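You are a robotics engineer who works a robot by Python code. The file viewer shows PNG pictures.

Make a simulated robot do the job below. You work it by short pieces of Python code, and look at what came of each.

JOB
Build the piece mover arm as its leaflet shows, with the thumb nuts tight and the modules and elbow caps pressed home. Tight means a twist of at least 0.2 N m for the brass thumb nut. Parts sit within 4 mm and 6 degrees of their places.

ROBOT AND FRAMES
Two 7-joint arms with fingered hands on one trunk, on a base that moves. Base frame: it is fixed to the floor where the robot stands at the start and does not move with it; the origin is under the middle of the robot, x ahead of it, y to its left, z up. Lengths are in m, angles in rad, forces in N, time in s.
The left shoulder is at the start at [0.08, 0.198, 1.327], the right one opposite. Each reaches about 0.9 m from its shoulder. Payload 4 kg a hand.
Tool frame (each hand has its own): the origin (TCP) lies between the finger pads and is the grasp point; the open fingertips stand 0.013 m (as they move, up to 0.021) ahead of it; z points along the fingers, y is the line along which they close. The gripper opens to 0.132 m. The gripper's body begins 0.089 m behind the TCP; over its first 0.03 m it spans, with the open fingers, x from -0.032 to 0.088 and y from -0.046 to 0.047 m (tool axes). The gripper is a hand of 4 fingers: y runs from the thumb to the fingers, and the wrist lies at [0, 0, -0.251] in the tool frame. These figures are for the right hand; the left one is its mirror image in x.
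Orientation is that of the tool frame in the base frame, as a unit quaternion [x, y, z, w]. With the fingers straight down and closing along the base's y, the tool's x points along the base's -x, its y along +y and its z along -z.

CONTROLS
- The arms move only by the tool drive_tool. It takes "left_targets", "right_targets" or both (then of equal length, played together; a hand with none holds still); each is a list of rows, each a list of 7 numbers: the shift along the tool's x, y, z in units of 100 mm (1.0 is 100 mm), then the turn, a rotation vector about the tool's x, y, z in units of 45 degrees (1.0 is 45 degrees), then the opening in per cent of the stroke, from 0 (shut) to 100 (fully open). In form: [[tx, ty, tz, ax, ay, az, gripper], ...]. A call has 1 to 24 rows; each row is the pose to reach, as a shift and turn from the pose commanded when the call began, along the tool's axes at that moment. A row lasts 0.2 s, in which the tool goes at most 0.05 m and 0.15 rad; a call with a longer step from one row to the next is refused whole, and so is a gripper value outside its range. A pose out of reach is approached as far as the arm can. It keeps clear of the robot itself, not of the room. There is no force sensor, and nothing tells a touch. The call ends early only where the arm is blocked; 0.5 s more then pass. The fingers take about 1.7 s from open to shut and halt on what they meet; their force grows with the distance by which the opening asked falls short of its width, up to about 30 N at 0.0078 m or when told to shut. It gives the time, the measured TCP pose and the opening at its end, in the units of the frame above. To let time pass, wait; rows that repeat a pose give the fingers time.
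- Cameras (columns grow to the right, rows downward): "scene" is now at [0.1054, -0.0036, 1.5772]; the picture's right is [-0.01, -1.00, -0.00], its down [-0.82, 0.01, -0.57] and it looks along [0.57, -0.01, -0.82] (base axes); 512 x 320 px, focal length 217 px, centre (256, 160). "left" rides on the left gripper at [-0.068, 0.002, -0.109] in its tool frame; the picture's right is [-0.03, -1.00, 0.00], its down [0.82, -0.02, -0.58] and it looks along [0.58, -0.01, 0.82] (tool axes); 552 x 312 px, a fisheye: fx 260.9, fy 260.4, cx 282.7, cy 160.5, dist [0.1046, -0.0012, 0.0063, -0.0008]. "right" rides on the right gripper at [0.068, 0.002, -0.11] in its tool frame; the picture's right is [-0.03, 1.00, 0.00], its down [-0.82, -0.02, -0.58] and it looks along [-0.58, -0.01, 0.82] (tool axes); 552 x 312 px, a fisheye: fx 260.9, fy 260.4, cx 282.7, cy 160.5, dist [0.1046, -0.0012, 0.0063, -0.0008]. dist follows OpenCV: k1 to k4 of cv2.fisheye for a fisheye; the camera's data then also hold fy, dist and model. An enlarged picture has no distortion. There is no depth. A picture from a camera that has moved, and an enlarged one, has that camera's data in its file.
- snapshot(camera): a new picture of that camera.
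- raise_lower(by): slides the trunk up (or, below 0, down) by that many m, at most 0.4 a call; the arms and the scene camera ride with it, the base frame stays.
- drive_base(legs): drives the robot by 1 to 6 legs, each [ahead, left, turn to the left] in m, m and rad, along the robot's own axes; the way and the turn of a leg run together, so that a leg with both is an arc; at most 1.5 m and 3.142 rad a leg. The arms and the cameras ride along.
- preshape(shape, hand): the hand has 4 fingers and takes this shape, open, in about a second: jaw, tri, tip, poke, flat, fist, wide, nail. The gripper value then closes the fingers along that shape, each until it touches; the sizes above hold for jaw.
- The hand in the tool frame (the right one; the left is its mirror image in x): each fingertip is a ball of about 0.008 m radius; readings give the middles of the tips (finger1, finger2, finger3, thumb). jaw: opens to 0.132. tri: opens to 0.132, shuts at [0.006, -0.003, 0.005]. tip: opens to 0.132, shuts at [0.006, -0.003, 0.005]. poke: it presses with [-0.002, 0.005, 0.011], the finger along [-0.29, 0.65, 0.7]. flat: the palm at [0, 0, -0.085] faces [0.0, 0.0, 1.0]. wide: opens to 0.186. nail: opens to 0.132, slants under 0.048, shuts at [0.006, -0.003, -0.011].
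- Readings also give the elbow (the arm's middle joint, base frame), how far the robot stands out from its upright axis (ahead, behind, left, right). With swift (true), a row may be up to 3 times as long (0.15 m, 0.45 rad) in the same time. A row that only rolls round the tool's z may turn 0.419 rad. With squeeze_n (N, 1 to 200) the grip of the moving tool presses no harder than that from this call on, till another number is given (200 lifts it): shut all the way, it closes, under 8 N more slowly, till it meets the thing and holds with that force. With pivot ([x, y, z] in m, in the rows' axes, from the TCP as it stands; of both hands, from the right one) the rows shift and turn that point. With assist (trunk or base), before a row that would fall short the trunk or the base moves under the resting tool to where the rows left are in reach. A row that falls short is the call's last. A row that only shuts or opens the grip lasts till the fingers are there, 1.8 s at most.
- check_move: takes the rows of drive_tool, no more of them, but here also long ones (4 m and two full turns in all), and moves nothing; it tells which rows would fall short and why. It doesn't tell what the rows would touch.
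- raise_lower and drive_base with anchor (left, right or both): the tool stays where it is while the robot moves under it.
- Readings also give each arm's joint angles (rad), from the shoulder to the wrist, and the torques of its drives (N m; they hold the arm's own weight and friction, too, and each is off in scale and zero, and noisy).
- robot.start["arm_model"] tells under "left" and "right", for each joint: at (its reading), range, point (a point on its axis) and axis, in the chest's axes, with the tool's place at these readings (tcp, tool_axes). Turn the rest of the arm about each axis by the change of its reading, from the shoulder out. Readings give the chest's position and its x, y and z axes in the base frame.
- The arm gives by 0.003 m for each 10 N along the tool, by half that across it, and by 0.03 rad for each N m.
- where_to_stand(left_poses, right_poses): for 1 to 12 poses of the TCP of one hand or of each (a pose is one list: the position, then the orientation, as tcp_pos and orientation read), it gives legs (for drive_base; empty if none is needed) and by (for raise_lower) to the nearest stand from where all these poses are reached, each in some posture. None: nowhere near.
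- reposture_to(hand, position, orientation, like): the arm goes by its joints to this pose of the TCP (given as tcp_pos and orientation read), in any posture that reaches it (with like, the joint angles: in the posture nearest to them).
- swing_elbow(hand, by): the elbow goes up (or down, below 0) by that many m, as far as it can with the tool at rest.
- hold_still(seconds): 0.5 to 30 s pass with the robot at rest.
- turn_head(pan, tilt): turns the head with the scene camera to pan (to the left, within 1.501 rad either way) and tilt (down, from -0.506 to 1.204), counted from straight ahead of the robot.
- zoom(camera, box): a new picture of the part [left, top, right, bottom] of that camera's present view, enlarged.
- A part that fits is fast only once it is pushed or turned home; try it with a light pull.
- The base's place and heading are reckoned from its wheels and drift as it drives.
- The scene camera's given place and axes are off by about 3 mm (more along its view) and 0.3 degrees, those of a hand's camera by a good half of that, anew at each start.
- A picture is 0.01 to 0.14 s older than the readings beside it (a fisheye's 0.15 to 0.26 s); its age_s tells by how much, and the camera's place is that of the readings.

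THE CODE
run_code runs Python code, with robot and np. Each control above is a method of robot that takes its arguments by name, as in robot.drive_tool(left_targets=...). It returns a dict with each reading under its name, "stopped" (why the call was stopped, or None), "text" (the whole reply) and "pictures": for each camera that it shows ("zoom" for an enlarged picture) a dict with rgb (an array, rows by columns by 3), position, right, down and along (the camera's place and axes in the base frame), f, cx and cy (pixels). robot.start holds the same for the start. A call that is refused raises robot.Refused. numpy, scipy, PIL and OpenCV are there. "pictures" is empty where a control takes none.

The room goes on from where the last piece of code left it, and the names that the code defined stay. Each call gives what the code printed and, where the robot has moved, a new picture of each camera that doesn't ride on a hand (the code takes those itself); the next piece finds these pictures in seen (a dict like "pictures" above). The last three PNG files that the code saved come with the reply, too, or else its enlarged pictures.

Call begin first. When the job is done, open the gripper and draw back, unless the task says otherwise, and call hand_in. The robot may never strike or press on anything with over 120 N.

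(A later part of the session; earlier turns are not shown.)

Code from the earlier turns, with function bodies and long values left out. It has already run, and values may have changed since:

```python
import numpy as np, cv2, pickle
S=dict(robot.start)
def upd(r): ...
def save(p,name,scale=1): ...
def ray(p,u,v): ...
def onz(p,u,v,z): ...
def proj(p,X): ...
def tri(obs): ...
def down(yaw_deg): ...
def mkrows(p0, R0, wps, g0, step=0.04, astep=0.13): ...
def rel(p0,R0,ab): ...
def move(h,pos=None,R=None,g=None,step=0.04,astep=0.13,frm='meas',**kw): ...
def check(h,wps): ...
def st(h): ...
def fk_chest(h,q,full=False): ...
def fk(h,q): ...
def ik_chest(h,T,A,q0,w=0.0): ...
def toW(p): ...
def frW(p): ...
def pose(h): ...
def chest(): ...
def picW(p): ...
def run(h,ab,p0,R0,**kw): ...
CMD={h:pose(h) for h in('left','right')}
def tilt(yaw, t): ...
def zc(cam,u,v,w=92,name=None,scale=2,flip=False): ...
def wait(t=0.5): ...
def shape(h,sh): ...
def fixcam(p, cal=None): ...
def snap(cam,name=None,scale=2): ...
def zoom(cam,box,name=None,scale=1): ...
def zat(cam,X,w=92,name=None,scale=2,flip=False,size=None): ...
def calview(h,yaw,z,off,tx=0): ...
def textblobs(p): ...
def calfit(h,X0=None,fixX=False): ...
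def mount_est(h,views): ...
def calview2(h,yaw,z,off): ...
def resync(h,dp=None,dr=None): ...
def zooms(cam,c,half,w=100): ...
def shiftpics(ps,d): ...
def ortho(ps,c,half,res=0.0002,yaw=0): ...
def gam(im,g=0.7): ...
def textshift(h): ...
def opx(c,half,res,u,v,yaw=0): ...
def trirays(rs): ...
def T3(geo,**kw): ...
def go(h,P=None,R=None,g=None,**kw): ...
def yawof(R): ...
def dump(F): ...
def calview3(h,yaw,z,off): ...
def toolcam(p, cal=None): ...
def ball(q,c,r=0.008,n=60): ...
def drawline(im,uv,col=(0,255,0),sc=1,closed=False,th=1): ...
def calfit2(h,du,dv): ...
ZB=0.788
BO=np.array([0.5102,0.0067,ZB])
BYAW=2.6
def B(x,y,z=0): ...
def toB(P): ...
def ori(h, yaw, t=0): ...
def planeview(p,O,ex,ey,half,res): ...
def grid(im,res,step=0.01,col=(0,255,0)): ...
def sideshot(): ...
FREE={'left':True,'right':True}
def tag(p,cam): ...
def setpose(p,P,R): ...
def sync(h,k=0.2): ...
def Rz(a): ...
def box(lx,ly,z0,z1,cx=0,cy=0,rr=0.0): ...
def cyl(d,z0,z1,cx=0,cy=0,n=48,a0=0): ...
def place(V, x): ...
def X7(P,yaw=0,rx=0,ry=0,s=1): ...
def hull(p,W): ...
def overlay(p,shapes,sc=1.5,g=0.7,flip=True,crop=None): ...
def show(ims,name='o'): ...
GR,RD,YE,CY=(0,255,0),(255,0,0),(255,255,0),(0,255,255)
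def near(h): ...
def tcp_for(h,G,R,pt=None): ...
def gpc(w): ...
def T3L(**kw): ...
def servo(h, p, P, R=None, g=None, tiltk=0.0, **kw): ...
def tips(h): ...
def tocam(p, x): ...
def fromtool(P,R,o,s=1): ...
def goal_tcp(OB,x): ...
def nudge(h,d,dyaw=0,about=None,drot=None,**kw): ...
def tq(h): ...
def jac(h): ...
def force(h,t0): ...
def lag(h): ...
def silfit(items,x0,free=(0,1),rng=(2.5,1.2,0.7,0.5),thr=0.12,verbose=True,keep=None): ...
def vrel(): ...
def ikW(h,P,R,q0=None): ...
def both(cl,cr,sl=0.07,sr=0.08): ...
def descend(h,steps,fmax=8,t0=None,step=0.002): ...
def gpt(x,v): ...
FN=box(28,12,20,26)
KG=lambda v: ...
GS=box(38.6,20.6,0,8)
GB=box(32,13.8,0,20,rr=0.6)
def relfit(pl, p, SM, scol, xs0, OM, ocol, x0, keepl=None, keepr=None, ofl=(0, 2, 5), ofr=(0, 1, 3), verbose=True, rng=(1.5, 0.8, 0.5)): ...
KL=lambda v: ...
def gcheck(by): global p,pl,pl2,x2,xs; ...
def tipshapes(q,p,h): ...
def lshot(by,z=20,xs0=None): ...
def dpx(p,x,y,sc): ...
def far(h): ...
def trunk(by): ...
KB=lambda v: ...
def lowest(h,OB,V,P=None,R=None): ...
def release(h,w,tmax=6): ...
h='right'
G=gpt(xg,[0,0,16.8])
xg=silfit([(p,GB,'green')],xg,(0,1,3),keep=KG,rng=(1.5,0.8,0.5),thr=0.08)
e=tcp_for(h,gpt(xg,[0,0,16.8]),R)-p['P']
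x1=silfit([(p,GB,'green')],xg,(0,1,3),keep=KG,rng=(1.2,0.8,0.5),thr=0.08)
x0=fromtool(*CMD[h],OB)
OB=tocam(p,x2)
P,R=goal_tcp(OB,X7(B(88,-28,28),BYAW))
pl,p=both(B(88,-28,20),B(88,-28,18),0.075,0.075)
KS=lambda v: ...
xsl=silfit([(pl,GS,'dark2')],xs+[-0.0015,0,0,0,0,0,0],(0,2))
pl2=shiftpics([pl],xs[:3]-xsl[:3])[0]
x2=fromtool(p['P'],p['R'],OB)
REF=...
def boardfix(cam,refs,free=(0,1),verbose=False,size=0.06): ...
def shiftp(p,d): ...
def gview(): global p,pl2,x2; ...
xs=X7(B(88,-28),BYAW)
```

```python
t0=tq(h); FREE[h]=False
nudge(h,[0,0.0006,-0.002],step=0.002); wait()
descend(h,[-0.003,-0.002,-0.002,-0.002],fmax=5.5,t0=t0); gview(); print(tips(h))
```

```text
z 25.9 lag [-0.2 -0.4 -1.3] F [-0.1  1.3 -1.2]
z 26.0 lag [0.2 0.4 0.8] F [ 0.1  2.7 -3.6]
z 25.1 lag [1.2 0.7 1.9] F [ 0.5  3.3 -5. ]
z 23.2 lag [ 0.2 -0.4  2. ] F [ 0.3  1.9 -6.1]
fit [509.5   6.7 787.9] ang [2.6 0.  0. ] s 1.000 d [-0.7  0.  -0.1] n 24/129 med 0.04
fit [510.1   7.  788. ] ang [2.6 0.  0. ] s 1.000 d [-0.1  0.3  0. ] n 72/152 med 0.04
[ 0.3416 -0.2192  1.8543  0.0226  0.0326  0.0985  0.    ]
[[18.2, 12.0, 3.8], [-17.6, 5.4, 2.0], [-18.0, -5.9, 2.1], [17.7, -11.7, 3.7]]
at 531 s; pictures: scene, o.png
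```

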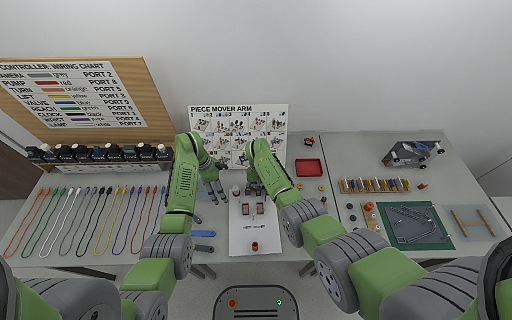

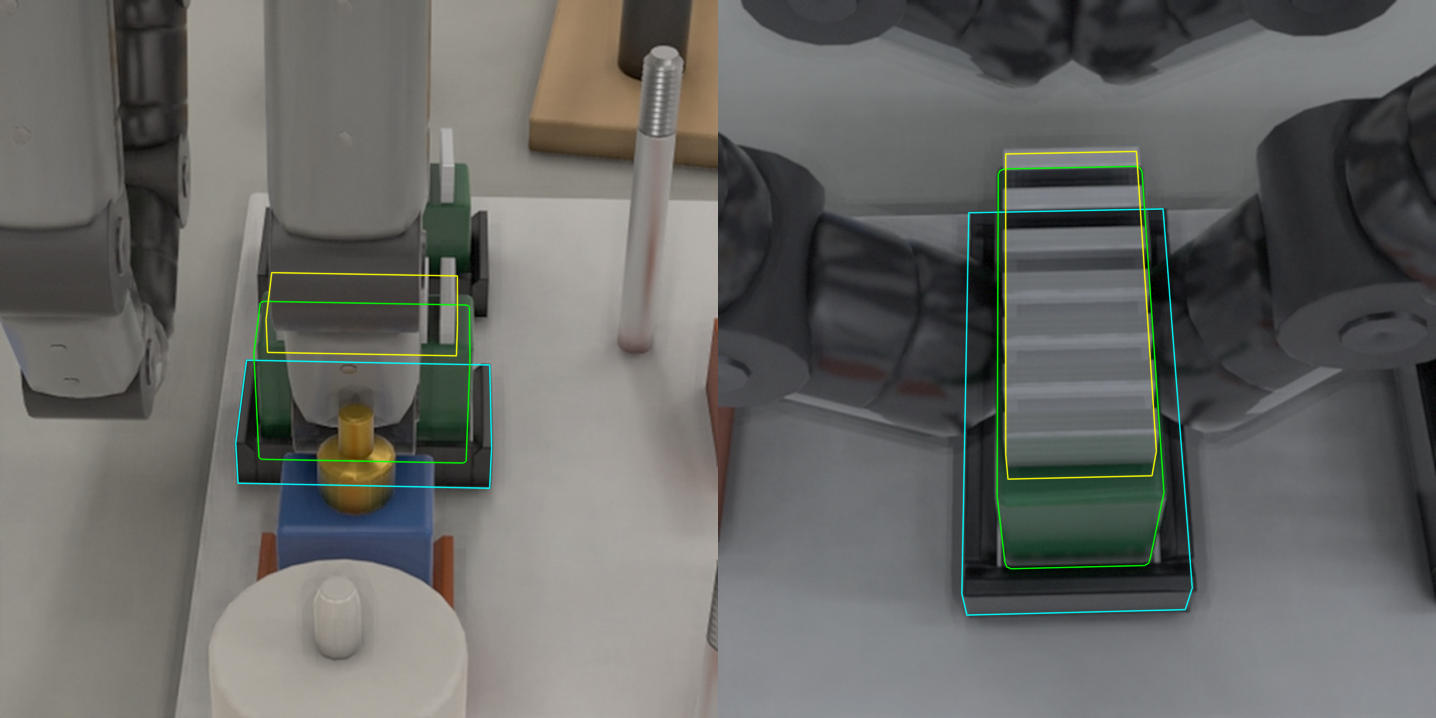

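```python
nudge(h,[0,0,0.002]); release(h,0.015); print(force(h,t0))
nudge(h,[0,0,0.008],step=0.003); wait(); print(force(h,t0),tips(h))
nudge(h,[0,0,0.022],step=0.006); wait(); FREE[h]=True
go(h,g=0,squeeze_n=30); wait(0.8); sync(h,0.3)
dr=boardfix('right',['valve'],(0,1),True); p=shiftp(zat(h,B(88,-28,16),size=0.075),dr)
print(toB(p['P']+p['R'].apply(near(h))))
show([lshot(-28),overlay(p,[(place(GS,xs),CY)],1.2)])
```

```text
released after 11 [[18.7, 14.0, 3.9], [-18.5, 5.9, 3.0], [-17.2, -7.7, 3.0], [18.6, -14.2, 5.0]]
[-0.0094  0.4463 -0.1811]
[ 0.139  -0.1246 -0.0071] [[17.6, 15.3, 3.3], [-18.5, 5.9, 3.0], [-17.2, -7.7, 3.0], [18.2, -13.7, 4.0]]
fit [510.2   7.2 788. ] ang [2.6 0.  0. ] s 1.000 d [-0.   0.5  0. ] n 81/152 med 0.03
[ 87.8335 -28.4491  48.4833]
at 543 s; pictures: scene, o.png
```

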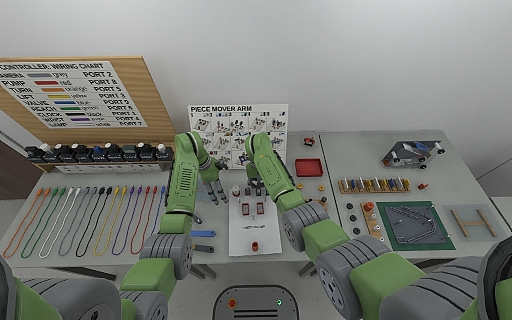

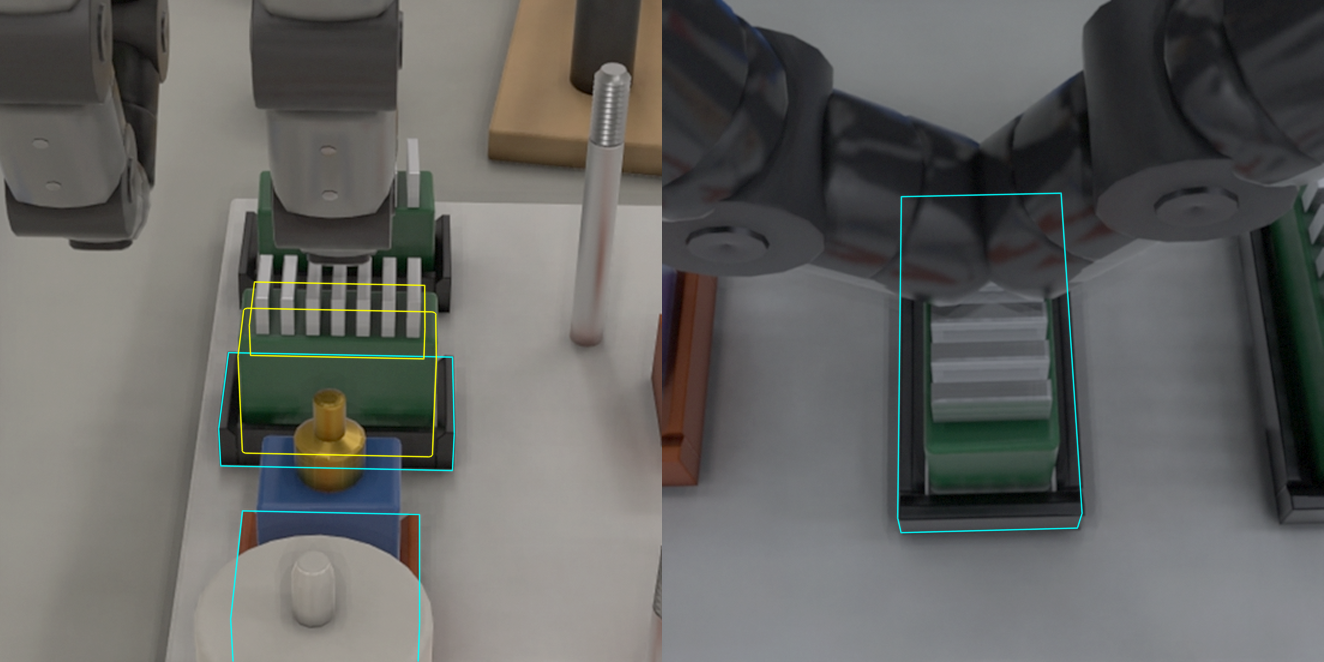

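```python
t0=tq(h); FREE[h]=False
nudge(h,[-0.001,0.0003,-0.007],step=0.003); wait()
descend(h,[-0.003]*10,fmax=26,t0=t0); print(tips(h))
im1=lshot(-28)
nudge(h,[0,0,0.045],step=0.008); wait(); FREE[h]=True; sync(h,0.3)
show([im1,lshot(-28)])
```

```text
z 44.9 lag [0.5 1.6 1.7] F [ 0.5 -0.3 -5.3]
z 44.7 lag [-0.7 -0.3  4.5] F [ 1.5 -1.6 -7.2]
z 41.9 lag [0.5 0.5 4.7] F [ 0.4 -1.2 -6. ]
z 41.4 lag [0.6 0.6 7.2] F [  2.9   1.6 -12.7]
z 41.3 lag [ 1.   1.1 10.1] F [  5.3   3.  -17.9]
z 41.1 lag [ 1.3  1.3 12.9] F [  6.6   4.3 -21.3]
z 40.9 lag [ 1.3  1.5 15.7] F [  6.7   5.5 -26.2]
[[17.8, 4.5, 4.8], [-17.9, 3.8, 4.1], [-18.4, -6.0, 3.8], [18.8, -3.8, 3.3]]
at 554 s; pictures: scene, o.png
```

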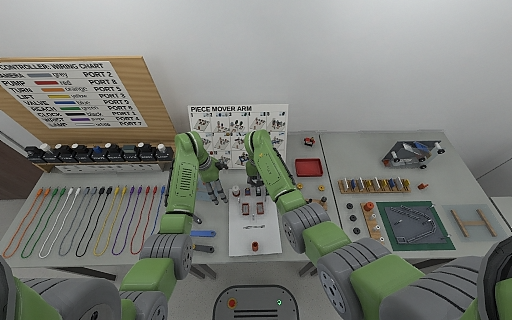

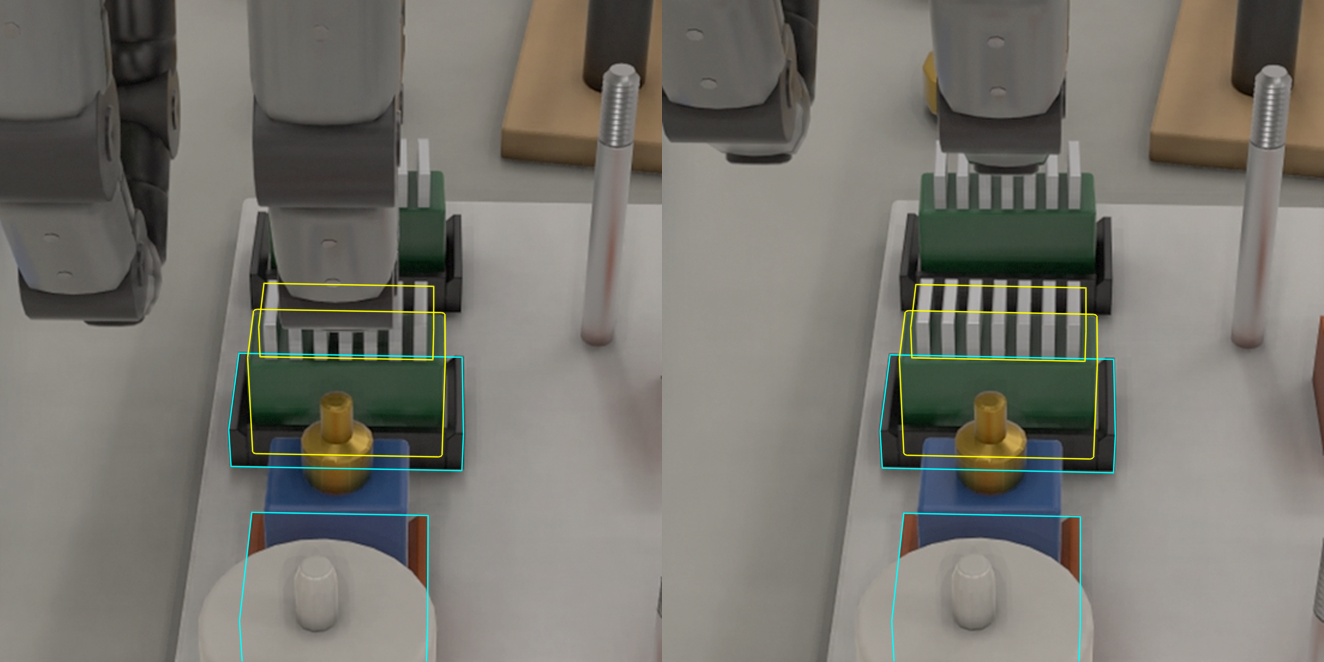

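```python
go('left',[0.55,0.24,0.91],step=0.03)
go(h,[0.58,-0.06,0.91],g=gpc(0.03),step=0.03)
SP=cyl(14,0,36); xsp=[X7([0.5507,-0.1424,0.789]),X7([0.5459,-0.1874,0.789]),X7([0.5411,-0.2323,0.789])]
xa=xsp[0]; R=ori(h,140)
go(h,tcp_for(h,xa[:3]+[0,0,0.11],R),R,step=0.03); sync(h,0.4)
go(h,tcp_for(h,xa[:3]+[0,0,0.06],R),R,step=0.02); wait(0.6); sync(h,0.3); st(h); print(tips(h))
p=zat(h,xa[:3]+[0,0,0.02],size=0.06)
xa=silfit([(p,SP,'dark')],xa,(0,1)); silfit([(p,SP,'dark')],xa,(0,1,2))
show(overlay(p,[(place(SP,xa),GR),(place(cyl(14,35.9,36),xa),GR),(place(cyl(7,35.9,36),xa),YE)],1.3))
```

```text
right t=562.8 [ 0.5369 -0.1307  0.855 ] z [-0.0009 -0.0018 -1.    ] yaw 140.0 w 0.0296 q [-0.161 -0.141  0.674  1.129  2.457  2.04  -1.396]
[[17.7, 22.7, 4.9], [-18.5, 22.7, 5.6], [-18.4, -22.1, 3.8], [17.9, -22.7, 4.9]]
fit [ 551.9 -142.8  789. ] ang [0. 0. 0.] s 1.000 d [ 1.2 -0.4  0. ] n 58/78 med 0.06
fit [ 551.9 -142.9  789.1] ang [0. 0. 0.] s 1.000 d [ 0.  -0.   0.1] n 56/78 med 0.05
at 563 s; pictures: scene, o.png
```

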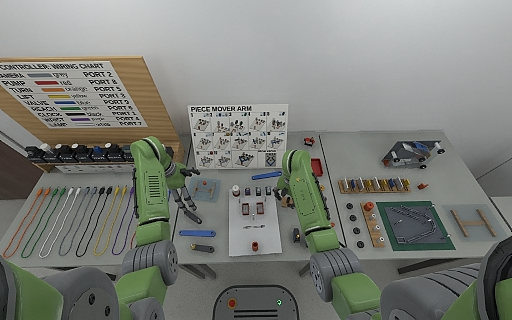

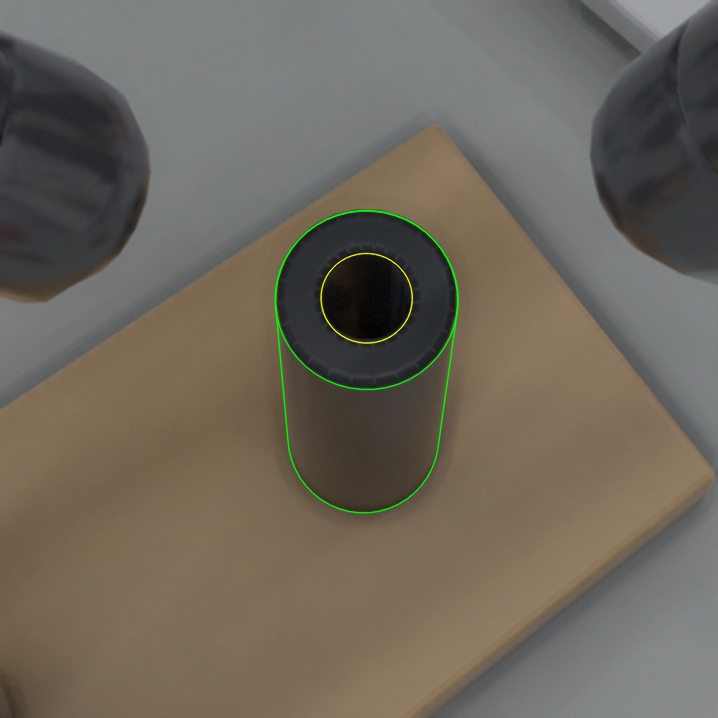

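```python
def center_on(h,p,x,V,col,gl,R,pt=None,zoff=(0.0,),size=0.06,zc_=20,keep=None,free=(0,1),tol=0.0005,n=3,thr=0.12,rng=(1.5,0.8,0.5)):
    for dz in zoff:
        servo(h,p,tcp_for(h,gpt(x,gl)+[0,0,dz],R,pt),R,step=0.008); wait(0.6)
        p=zat(h,gpt(x,[0,0,zc_]),size=size); x=silfit([(p,V,col)],x,free,keep=keep,verbose=False,thr=thr,rng=rng)
    for i in range(n):
        e=tcp_for(h,gpt(x,gl),R,pt)-p['P']; print('err',(e*1000).round(1),(x[:3]*1000).round(1))
        if np.abs(e[:2]).max()<tol and abs(e[2])<0.001 or i==n-1: break
        nudge(h,0.75*e); wait(0.6)
        p=zat(h,gpt(x,[0,0,zc_]),size=size); x=silfit([(p,V,col)],x,free,keep=keep,verbose=False,thr=thr,rng=rng)
    return p,x
SPT=cyl(14,35.9,36); SPH=cyl(7.2,35.9,36)
def pick_spacer(p,xa,R):
    global OB
    go(h,g=gpc(0.022))
    p,xa=center_on(h,p,xa,SP,'dark',[0,0,29],R)
    im0=overlay(p,[(place(SP,xa),GR)],0.9)
    go(h,g=gpc(0.005),squeeze_n=12); wait(1.0); print(tips(h))
    p=zat(h,gpt(xa,[0,0,20]),size=0.06); x1=silfit([(p,SPH,'dark')],xa,(0,1),rng=(1.2,0.6,0.4)); OB=tocam(p,x1); print(OB[0]*1000)
    im1=overlay(p,[(place(SP,x1),GR),(place(SPH,x1),YE)],0.9); t0=tq(h)
    nudge(h,[0,0,0.012],step=0.004); print(force(h,t0)); nudge(h,[0,0,0.035],step=0.006); wait(0.6)
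    x0=fromtool(*CMD[h],OB); p=zat(h,gpt(x0,[0,0,20]),size=0.06); x2=fromtool(p['P'],p['R'],OB); print(tips(h))
    show([im0,im1,overlay(p,[(place(SP,x2),GR),(place(SPH,x2),YE)],0.9)])
pick_spacer(p,xa,R)
```

```text
err [-0.1  1.5  0.5] [ 551.2 -142.4  789. ]
err [-0.3  0.4 -0.5] [ 550.9 -142.   789. ]
[[17.9, 12.8, 4.8], [-18.1, 6.9, 2.7], [-17.4, -6.2, 2.3], [17.4, -12.6, 5.2]]
fit [ 549.2 -140.8  789. ] ang [0. 0. 0.] s 1.000 d [-1.7  1.2  0. ] n 47/50 med 0.10
[15.4447 -0.0232 34.4319]
[-0.1676 -0.2988  0.0364]
[[17.9, 12.8, 4.8], [-18.1, 6.9, 2.7], [-17.4, -6.2, 2.3], [17.4, -12.6, 5.2]]
at 572 s; pictures: scene, o.png
```

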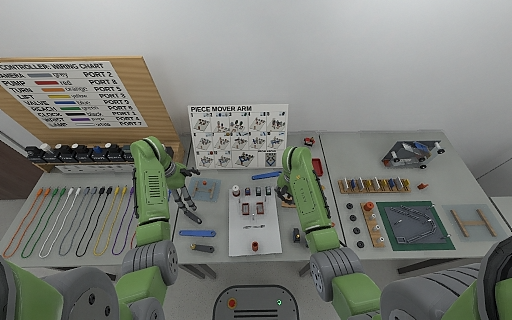

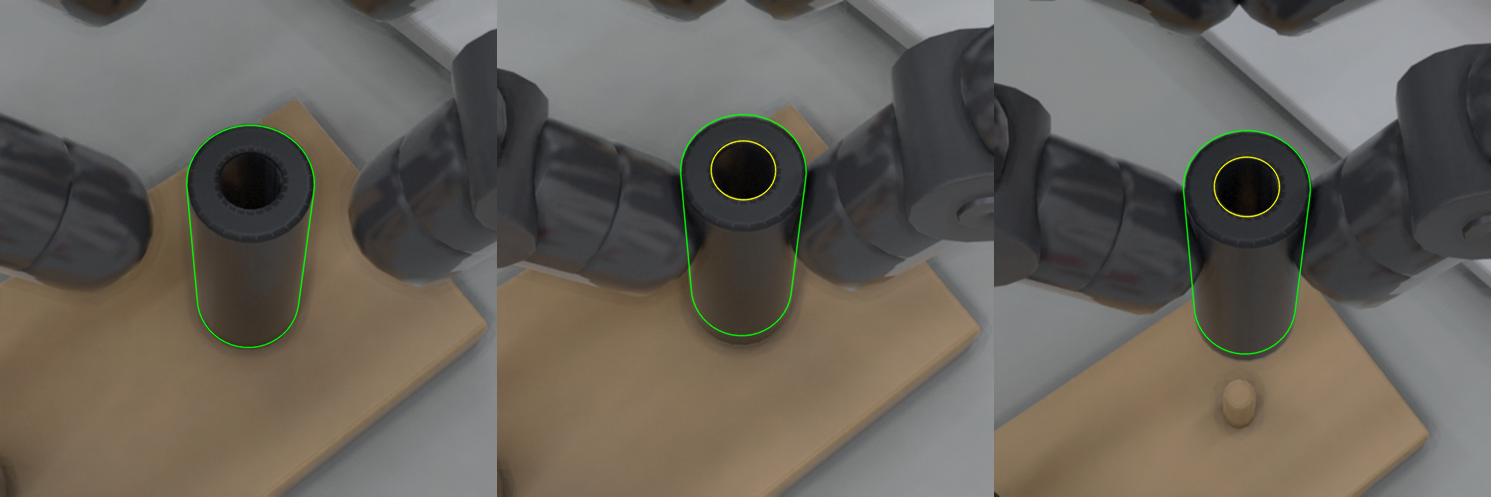

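```python
STUD=np.vstack([cyl(6,0,52.5),cyl(3.6,53.9,54)]); STUDT=cyl(3.8,53.9,54)
def over(h,OB,xt,zsafe=0.93):
    P,R=goal_tcp(OB,xt); Pc=CMD[h][0]
    if Pc[2]<zsafe: go(h,[Pc[0],Pc[1],zsafe],step=0.02)
    go(h,[P[0],P[1],max(zsafe,P[2])],R,step=0.03); wait(); sync(h,0.4)
    go(h,P,R,step=0.012); wait(0.6); sync(h,0.3); st(h)
def yaw_for(OB,lookyaw,h):
    # object yaw that gives this hand heading
    return fromtool(np.zeros(3),ori(h,lookyaw),OB)[3]
ST=(44,-55)
go('left',[0.555,0.14,0.91],ori('left',-90+BYAW,18),step=0.02)
over(h,OB,X7(B(*ST,66),yaw_for(OB,180+BYAW,h)),0.915)
def sview(ST,zc_,refs=('sR',),refl=None,fit=True,sc=1.3,size=0.07):
    global pl2,p,x2
    dl=boardfix('left',refl or refs,(0,2),True,0.08); dr=boardfix('right',refs,(0,1),True,0.08)
    pl,p=both(B(*ST,zc_),B(*ST,zc_),size,size); pl2=shiftp(pl,dl); p=shiftp(p,dr)
    x2=fromtool(p['P'],p['R'],OB); xst=X7(B(*ST))
    if fit: x2=silfit([(pl2,SP,'dark',1,lambda v:v[2]<17),(p,SPH,'dark'),(p,SP,'dark',1,lambda v:v[2]<10)],x2,(0,1,2,4,5),rng=(2.5,1.2,0.6,0.4))
    print('rel',((x2-xst)*[1000,1000,1000,0,1,1,0])[:6].round(1),'inhand',(tocam(p,x2)[0]*1000).round(1))
    sh=[(place(STUD,xst),CY),(place(STUDT,xst),CY),(place(SP,x2),GR),(place(SPH,x2),YE)]
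    show([overlay(pl2,sh,sc),overlay(p,sh,sc)])
sview(ST,68)
```

```text
right t=578.4 [ 0.5417 -0.0479  0.8883] z [ 0.0004  0.006  -1.    ] yaw -177.5 w 0.0095 q [-0.353 -0.099  0.791  1.018  2.419  2.114 -1.984]
fit [507.8   6.7 786.8] ang [2.6 0.  0. ] s 1.000 d [-2.4  0.  -1.2] n 180/190 med 0.06
fit [509.5   6.9 788. ] ang [2.6 0.  0. ] s 1.000 d [-0.7  0.2  0. ] n 90/198 med 0.11
fit [558.9 -46.8 853.6] ang [42.4  0.3 -1.7] s 1.000 d [ 0.7  0.1 -0.3] n 109/149 med 0.07
rel [ 2.3 -0.6 65.6  0.   0.3 -1.7] inhand [16.1 -0.1 34.7]
at 578 s; pictures: scene, o.png
```

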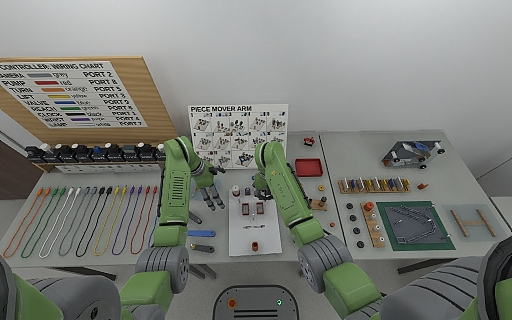

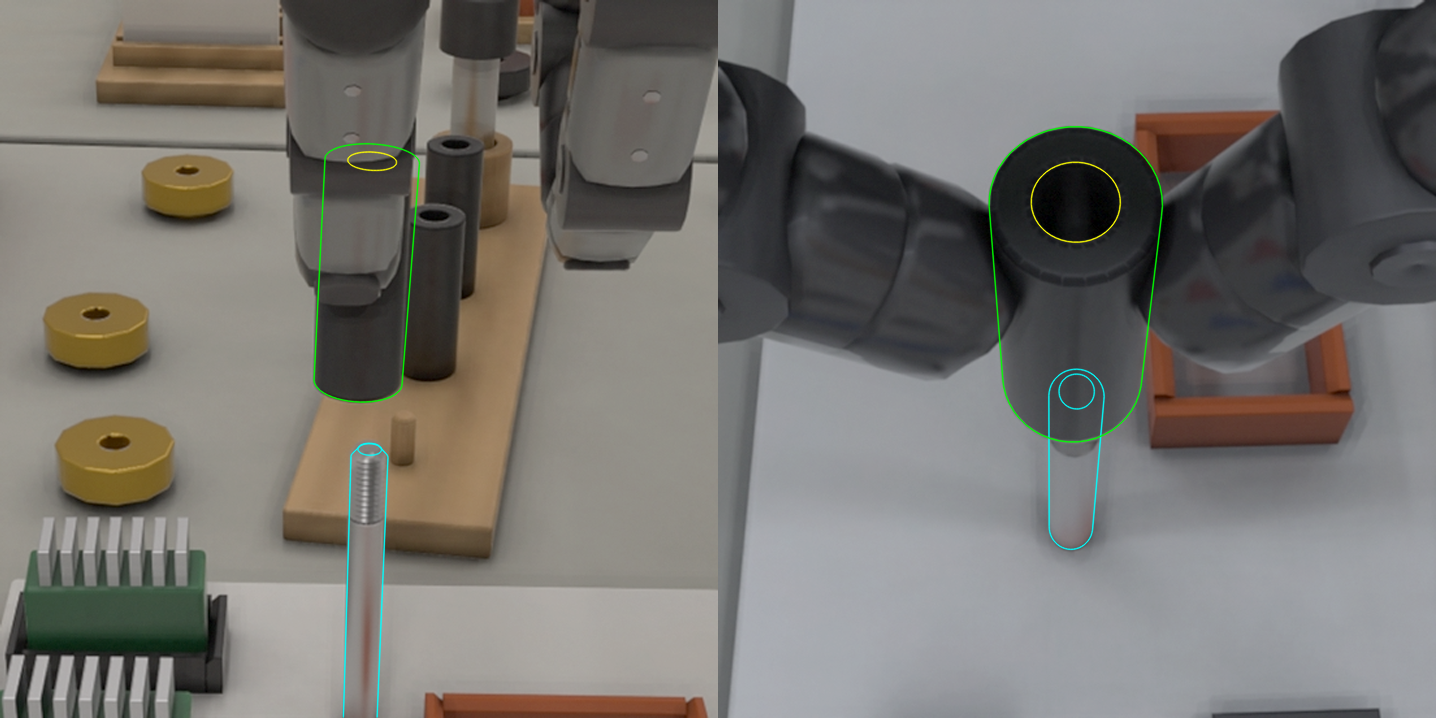

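```python
def align(ST,z,k=1.0,kt=0.9):
    global OB
    OB=tocam(p,x2); d=B(*ST,z)-x2[:3]; d[:2]*=k
    nudge(h,d,0,about=x2[:3],drot=-kt*x2[4:6],step=0.005); wait(0.6)
align(ST,56); sview(ST,62,size=0.06)
```

```text
fit [507.8   6.7 786.8] ang [2.6 0.  0. ] s 1.000 d [-2.4  0.  -1.2] n 178/190 med 0.06
fit [509.5   6.9 788. ] ang [2.6 0.  0. ] s 1.000 d [-0.7  0.2  0. ] n 119/198 med 0.11
fit [555.5 -46.5 843.9] ang [42.5 -0.5 -0.3] s 1.000 d [-0.2 -0.1 -0.5] n 115/147 med 0.07
rel [-1.2 -0.2 55.9  0.  -0.5 -0.3] inhand [15.9 -0.1 35.2]
at 580 s; pictures: scene, o.png
```

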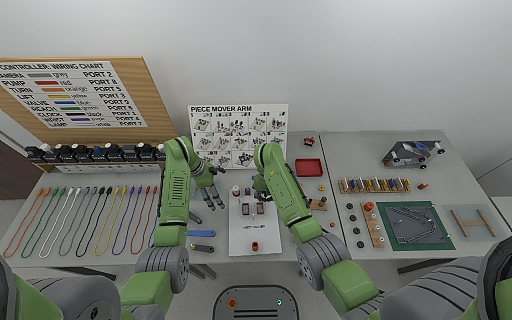

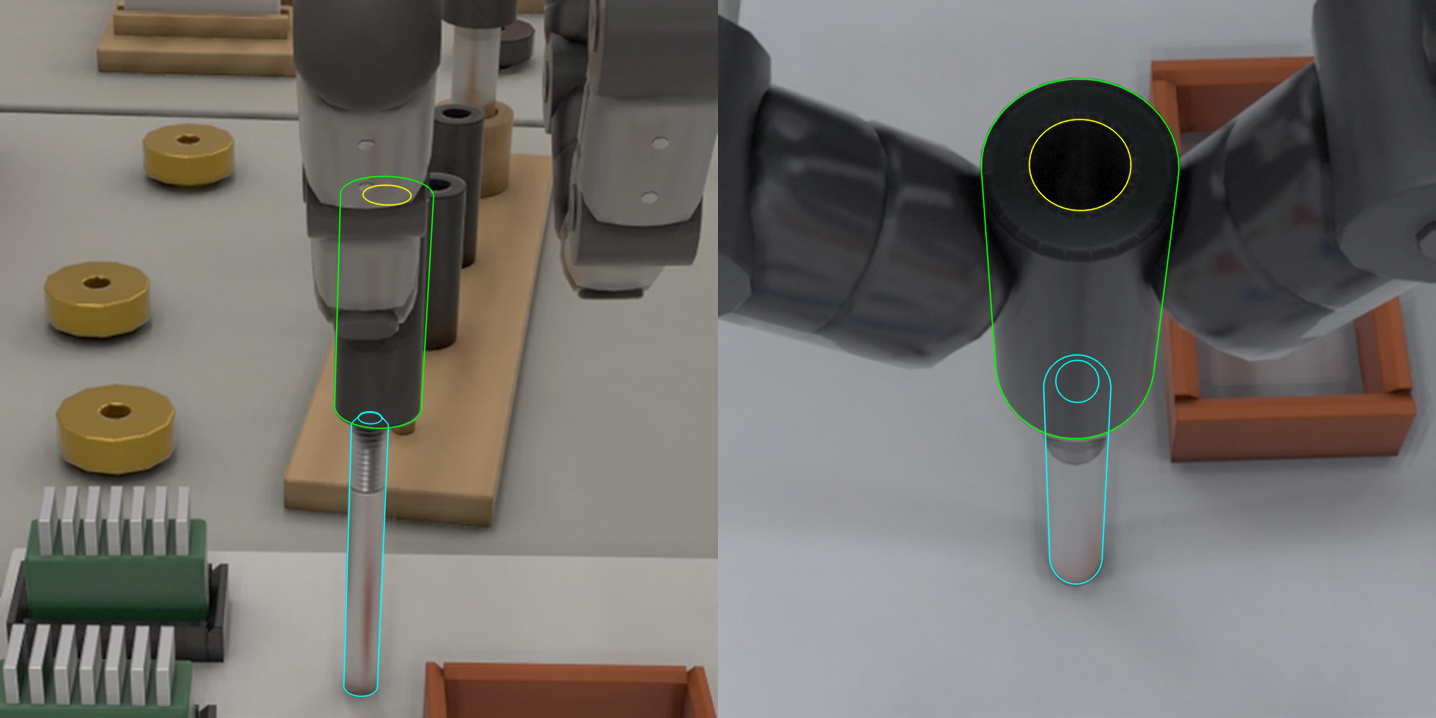

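```python
OB=tocam(p,x2); nudge(h,[0.0009,0.0002,0]); wait(); sview(ST,62,size=0.06)
t0=tq(h); FREE[h]=False
descend(h,[-0.003,-0.003,-0.004],fmax=3,t0=t0)
if force(h,t0)[2]>-3: descend(h,[-0.008,-0.008,-0.008,-0.008,-0.008,-0.003,-0.002,-0.002,-0.002],fmax=3.5,t0=t0,step=0.003)
sview(ST,25,fit=False,size=0.08)
```

```text
fit [507.6   6.7 786.9] ang [2.6 0.  0. ] s 1.000 d [-2.6  0.  -1.1] n 182/190 med 0.06
fit [509.    6.5 788. ] ang [2.6 0.  0. ] s 1.000 d [-1.2 -0.2  0. ] n 87/197 med 0.13
fit [556.6 -46.1 843.1] ang [42.4 -0.4 -0.4] s 1.000 d [0. 0. 0.] n 107/147 med 0.06
rel [-0.   0.2 55.1  0.  -0.4 -0.4] inhand [15.9 -0.1 35.2]
z 87.4 lag [-0.4  0.5 -0.8] F [-0.1 -0.2  0.2]
z 84.9 lag [ 0.5  0.4 -0.3] F [-0.2 -0.3  0.2]
z 81.4 lag [-1.2 -1.   0.2] F [-0.2 -0.6  0.5]
z 74.3 lag [-1.2  0.4  1.1] F [ 0.  -0.1 -0.2]
z 66.6 lag [0.6 0.5 1.4] F [-0.2 -0.2  0.2]
z 57.8 lag [-0.2 -0.5  0.6] F [-0.1 -0.3  0. ]
z 49.1 lag [-1.8  1.3 -0.1] F [-0.1 -0.3 -0.1]
z 41.8 lag [0.7 0.1 0.6] F [ 0.1 -0.6 -0.3]
z 38.3 lag [-1.3 -1.4  0.1] F [-0.5  0.2 -0.6]
z 36.5 lag [-0.7  0.6  0.3] F [-0.6 -0.6 -0.6]
z 35.4 lag [-0.  -0.8  1.2] F [-0.5 -0.3 -2.8]
z 34.0 lag [ 0.9 -1.1  1.8] F [-0.6 -0.8 -3.1]
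fit [507.8   6.7 786.9] ang [2.6 0.  0. ] s 1.000 d [-2.4  0.  -1.1] n 176/190 med 0.07
fit [508.1   8.1 788. ] ang [2.6 0.  0. ] s 1.000 d [-2.1  1.4  0. ] n 27/189 med 0.02
rel [ 2.8 -1.9 -1.   0.  -0.4 -0.5] inhand [15.9 -0.1 35.2]
at 596 s; pictures: scene, o.png
```

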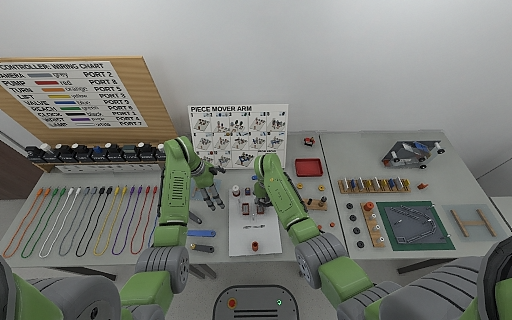

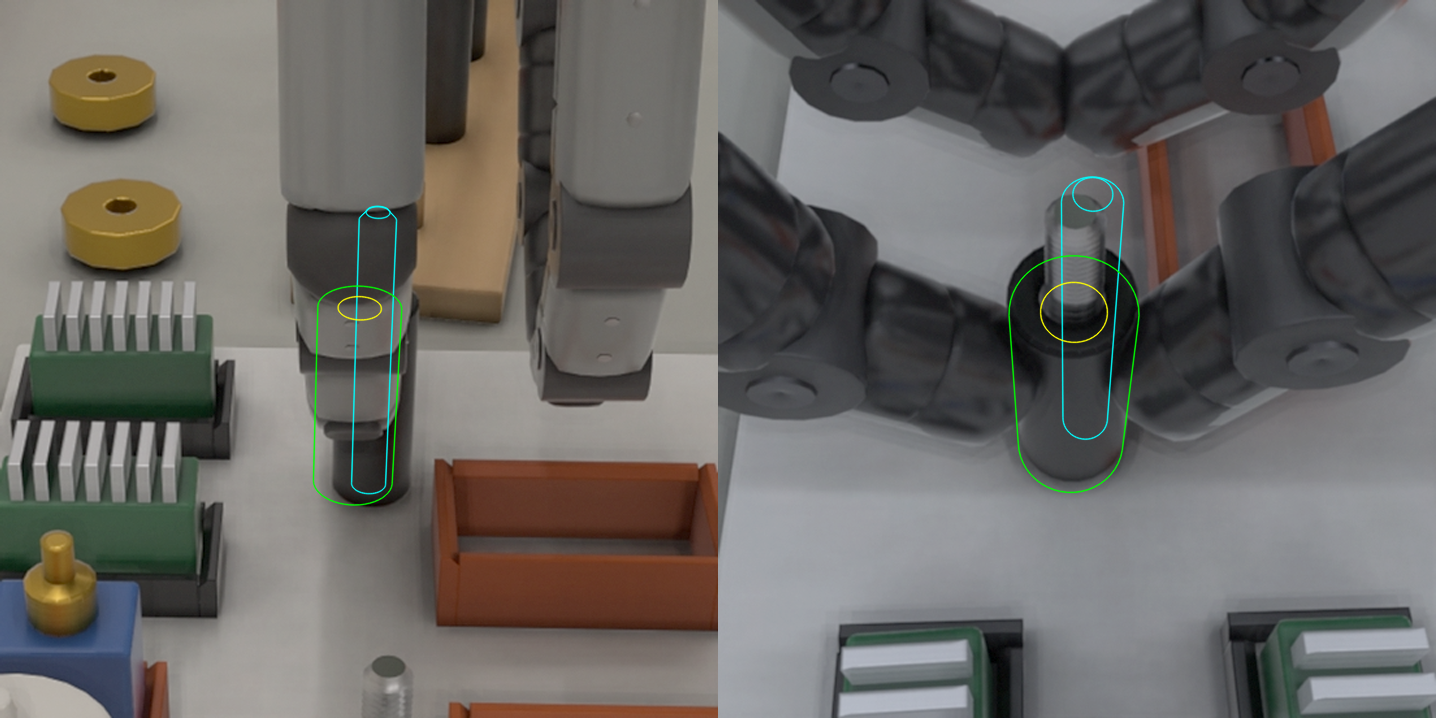

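```python
nudge(h,[0,0,0.0015]); y=release(h,0.028,3)
assert np.abs(np.array(S[h+'_fingertips'])[[0,3],1]).min()>0.018
nudge(h,[0,0,0.06],step=0.012); FREE[h]=True; wait(); sync(h,0.3)
im=overlay(zat('left',B(*ST,25),size=0.08),[],1.0)
def hover_spacer(i):
    xa=xsp[i]; R=ori(h,140)
    go(h,tcp_for(h,xa[:3]+[0,0,0.11],R),R,g=gpc(0.03),step=0.03); sync(h,0.4)
    go(h,tcp_for(h,xa[:3]+[0,0,0.06],R),R,step=0.02); wait(0.6); sync(h,0.3)
    p=zat(h,xa[:3]+[0,0,0.02],size=0.06); xa=silfit([(p,SP,'dark')],xa,(0,1)); return p,xa,R
p,xa,R=hover_spacer(1)
show([im,overlay(p,[(place(SP,xa),GR)],1.0)],'o2')
```

```text
released after 0 [[17.4, 22.4, 4.2], [-17.8, 20.9, 5.7], [-17.3, -21.9, 4.5], [17.9, -22.0, 4.7]]
fit [ 545.8 -187.   789. ] ang [0. 0. 0.] s 1.000 d [-0.1  0.4  0. ] n 59/79 med 0.08
at 604 s; pictures: scene, o2.png
```

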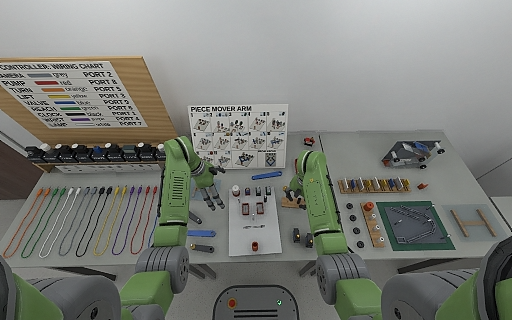

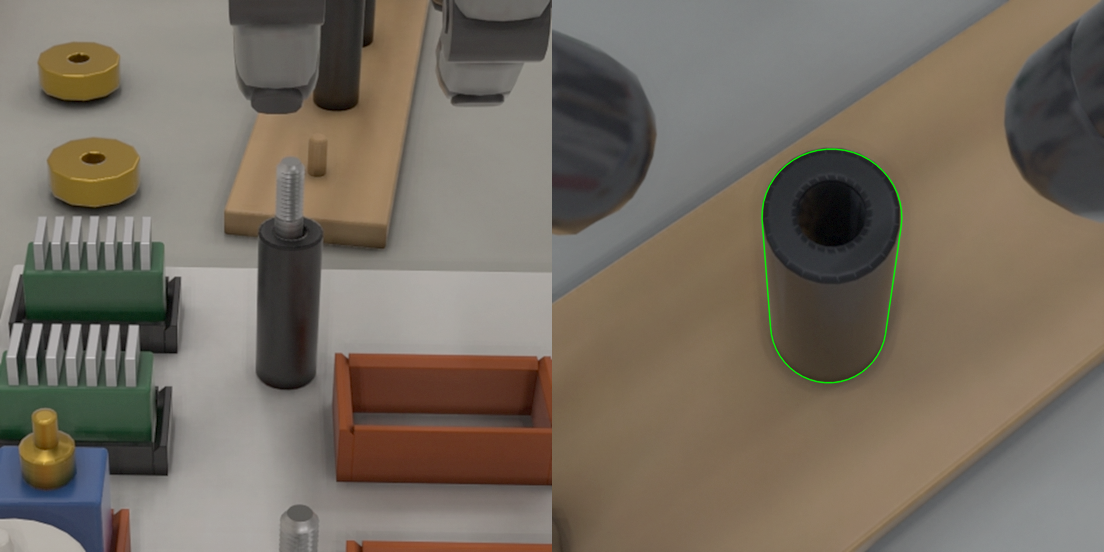

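```python
def near(h): return np.array([0.0186 if h=='right' else -0.018,0,0.005])
pick_spacer(p,xa,R)
import shutil; shutil.copy('o.png','o2.png')
assert abs(OB[0][0]-0.018)<0.004
ST=(44,55)
go('left',[0.55,0.235,0.905],ori('left',-90+BYAW,16),step=0.02)
over(h,OB,X7(B(*ST,66),yaw_for(OB,180+BYAW,h)),0.925)
sview(ST,68,refs=('sL','ring'),refl=('sL',))
```

```text
err [ 1.2 -0.5  0.9] [ 546.4 -187.3  789. ]
err [-0.3 -0.4 -0.1] [ 546.1 -187.6  789. ]
[[18.7, 11.6, 5.1], [-17.6, 6.6, 2.4], [-17.8, -4.0, 1.6], [18.4, -11.9, 4.7]]
fit [ 545.7 -186.8  789. ] ang [0. 0. 0.] s 1.000 d [-0.3  0.8  0. ] n 50/50 med 0.08
[18.006   0.1071 34.0767]
[-0.5923 -0.2883  0.5821]
[[18.7, 11.6, 5.1], [-17.6, 6.6, 2.4], [-17.8, -4.0, 1.6], [18.4, -11.9, 4.7]]
right t=620.9 [0.5349 0.0633 0.8876] z [ 0.0036 -0.0063 -1.    ] yaw -177.1 w 0.0087 q [-0.585  0.115  0.654  0.904  2.443  2.058 -1.73 ]
fit [507.7   6.7 787.2] ang [2.6 0.  0. ] s 1.000 d [-2.5  0.  -0.8] n 174/188 med 0.07
fit [509.4   6.9 788. ] ang [2.6 0.  0. ] s 1.000 d [-0.8  0.2  0. ] n 143/378 med 0.10
fit [554.8  63.  853.7] ang [42.9 -1.2 -2.1] s 1.000 d [ 1.3 -0.5 -0.1] n 98/145 med 0.07
rel [ 3.1 -0.6 65.7  0.  -1.2 -2.1] inhand [19.2  0.6 34.2]
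at 621 s; pictures: scene, o2.png, o.png
```

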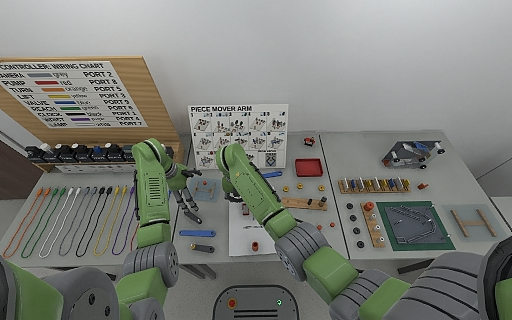

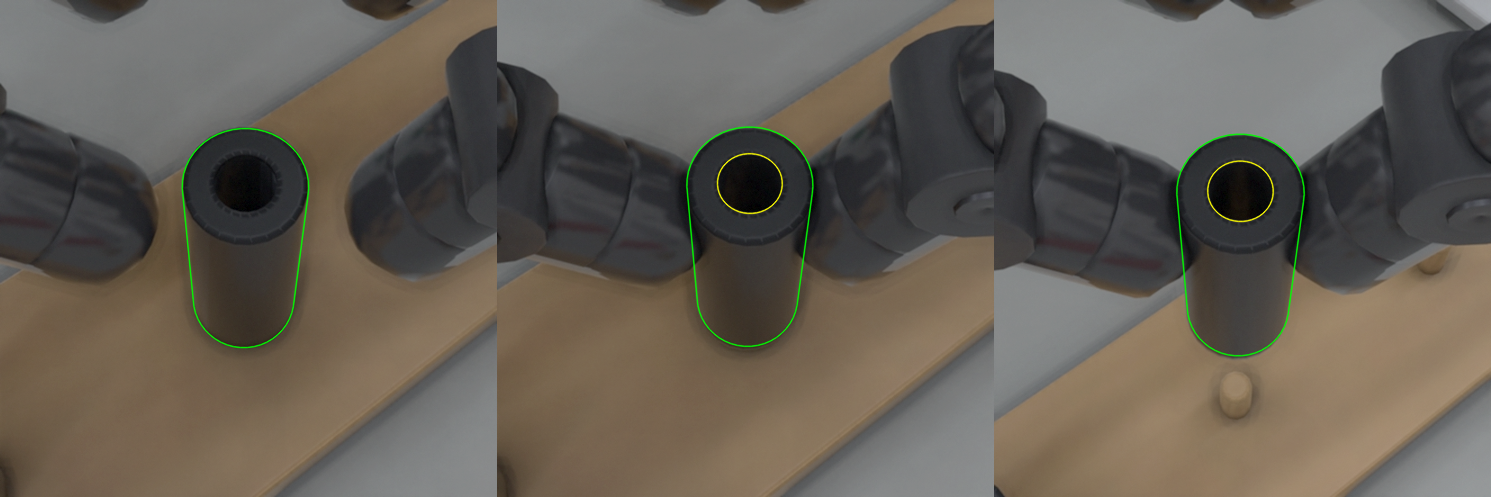

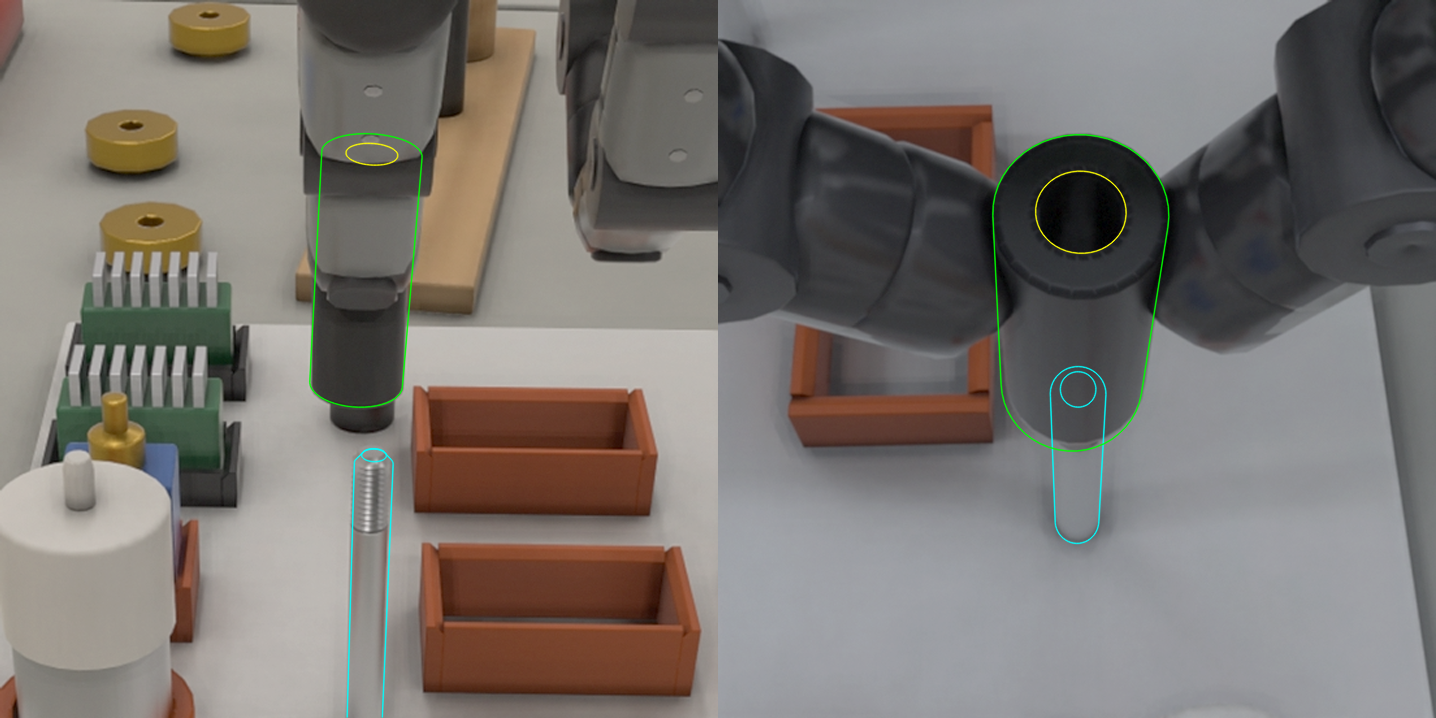

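```python
x2[4]*=0.5; align(ST,56,k=0.75,kt=0.7); sview(ST,62,refs=('sL','ring'),refl=('sL',),size=0.06,sc=1.1)
```

```text
fit [507.7   6.7 787.3] ang [2.6 0.  0. ] s 1.000 d [-2.5  0.  -0.7] n 175/188 med 0.07
fit [509.2   6.6 788. ] ang [2.6 0.  0. ] s 1.000 d [-1.  -0.1  0. ] n 150/380 med 0.16
fit [552.5  63.4 844. ] ang [42.8 -0.3 -0.4] s 1.000 d [-0.2  0.1 -0. ] n 102/145 med 0.07
rel [ 0.8 -0.2 56.   0.  -0.3 -0.4] inhand [19.1  0.6 34.2]
at 622 s; pictures: scene, o.png
```

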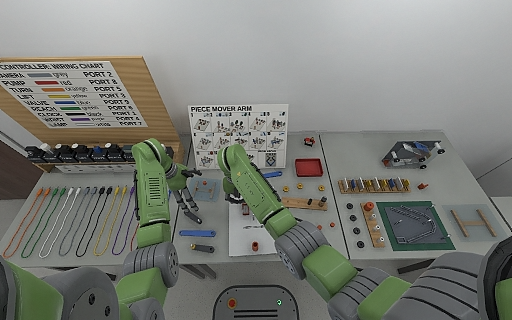

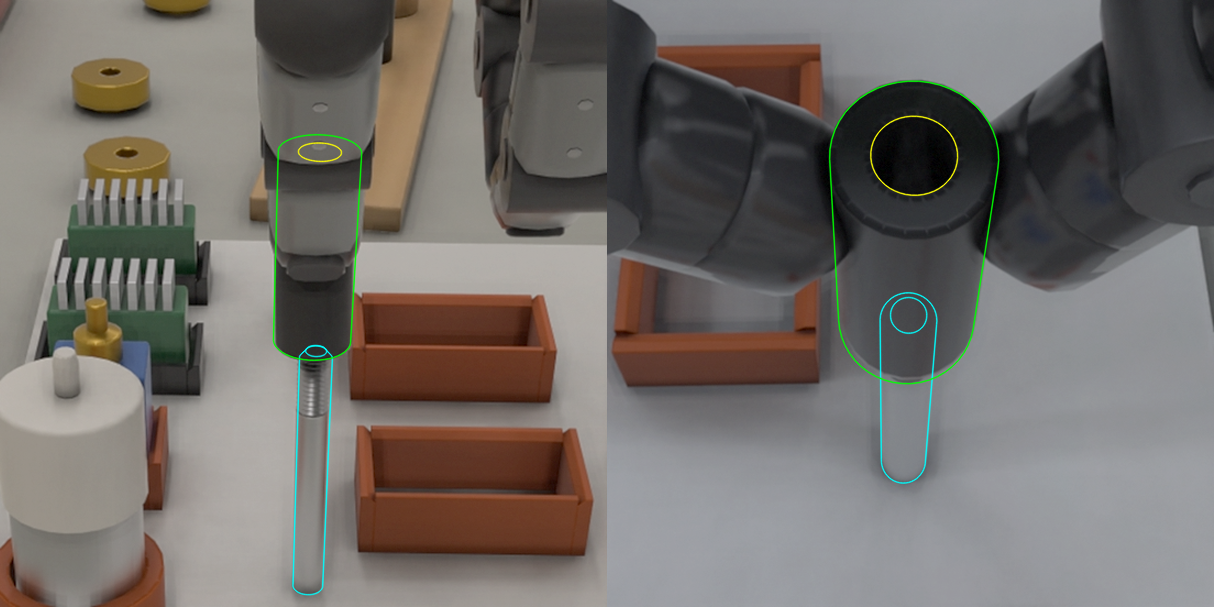

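```python
def slide_down():
    t0=tq(h); FREE[h]=False
    descend(h,[-0.003,-0.003,-0.004],fmax=3,t0=t0)
    assert force(h,t0)[2]>-3
    descend(h,[-0.012,-0.012,-0.012,-0.007,-0.003,-0.002,-0.002],fmax=2.5,t0=t0,step=0.003)
    assert pose(h)[0][2]-ZB<0.037
    nudge(h,[0,0,0.001]); release(h,0.028,3)
    assert np.abs(np.array(S[h+'_fingertips'])[[0,3],1]).min()>0.018
    nudge(h,[0,0,0.07],step=0.012); FREE[h]=True; wait(); sync(h,0.3)
    return overlay(zat('left',B(*ST,25),size=0.08),[],1.0)
im=slide_down()
p,xa,R=hover_spacer(2)
show([im,overlay(p,[(place(SP,xa),GR)],1.0)],'o2')
```

```text
z 88.0 lag [ 0.2 -0.3  0.3] F [ 0.   0.2 -0.3]
z 85.6 lag [0.4 0.9 0.9] F [ 0.1  0.2 -0.4]
z 81.5 lag [1.7 0.4 0.8] F [ 0.3  0.2 -0.5]
z 69.8 lag [ 0.1 -0.5  1.1] F [ 0.2  0.2 -0.6]
z 56.3 lag [ 1.2  0.4 -0.4] F [ 0.9 -0.3 -0.6]
z 44.0 lag [ 0.9 -0.  -0.7] F [ 1.8 -0.8 -0.5]
z 38.3 lag [ 0.2 -0.6  0.6] F [ 1.5 -0.5 -0.8]
z 33.8 lag [ 0.6  0.3 -0.9] F [ 0.8 -0.2 -0.8]
z 34.3 lag [0.1 0.9 1.6] F [ 1.   0.3 -3.4]
released after 0 [[17.7, 22.2, 4.6], [-18.7, 21.7, 4.8], [-17.7, -21.5, 5.2], [18.0, -22.2, 5.0]]
fit [ 541.7 -232.1  789. ] ang [0. 0. 0.] s 1.000 d [0.6 0.2 0. ] n 59/78 med 0.09
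at 645 s; pictures: scene, o2.png
```

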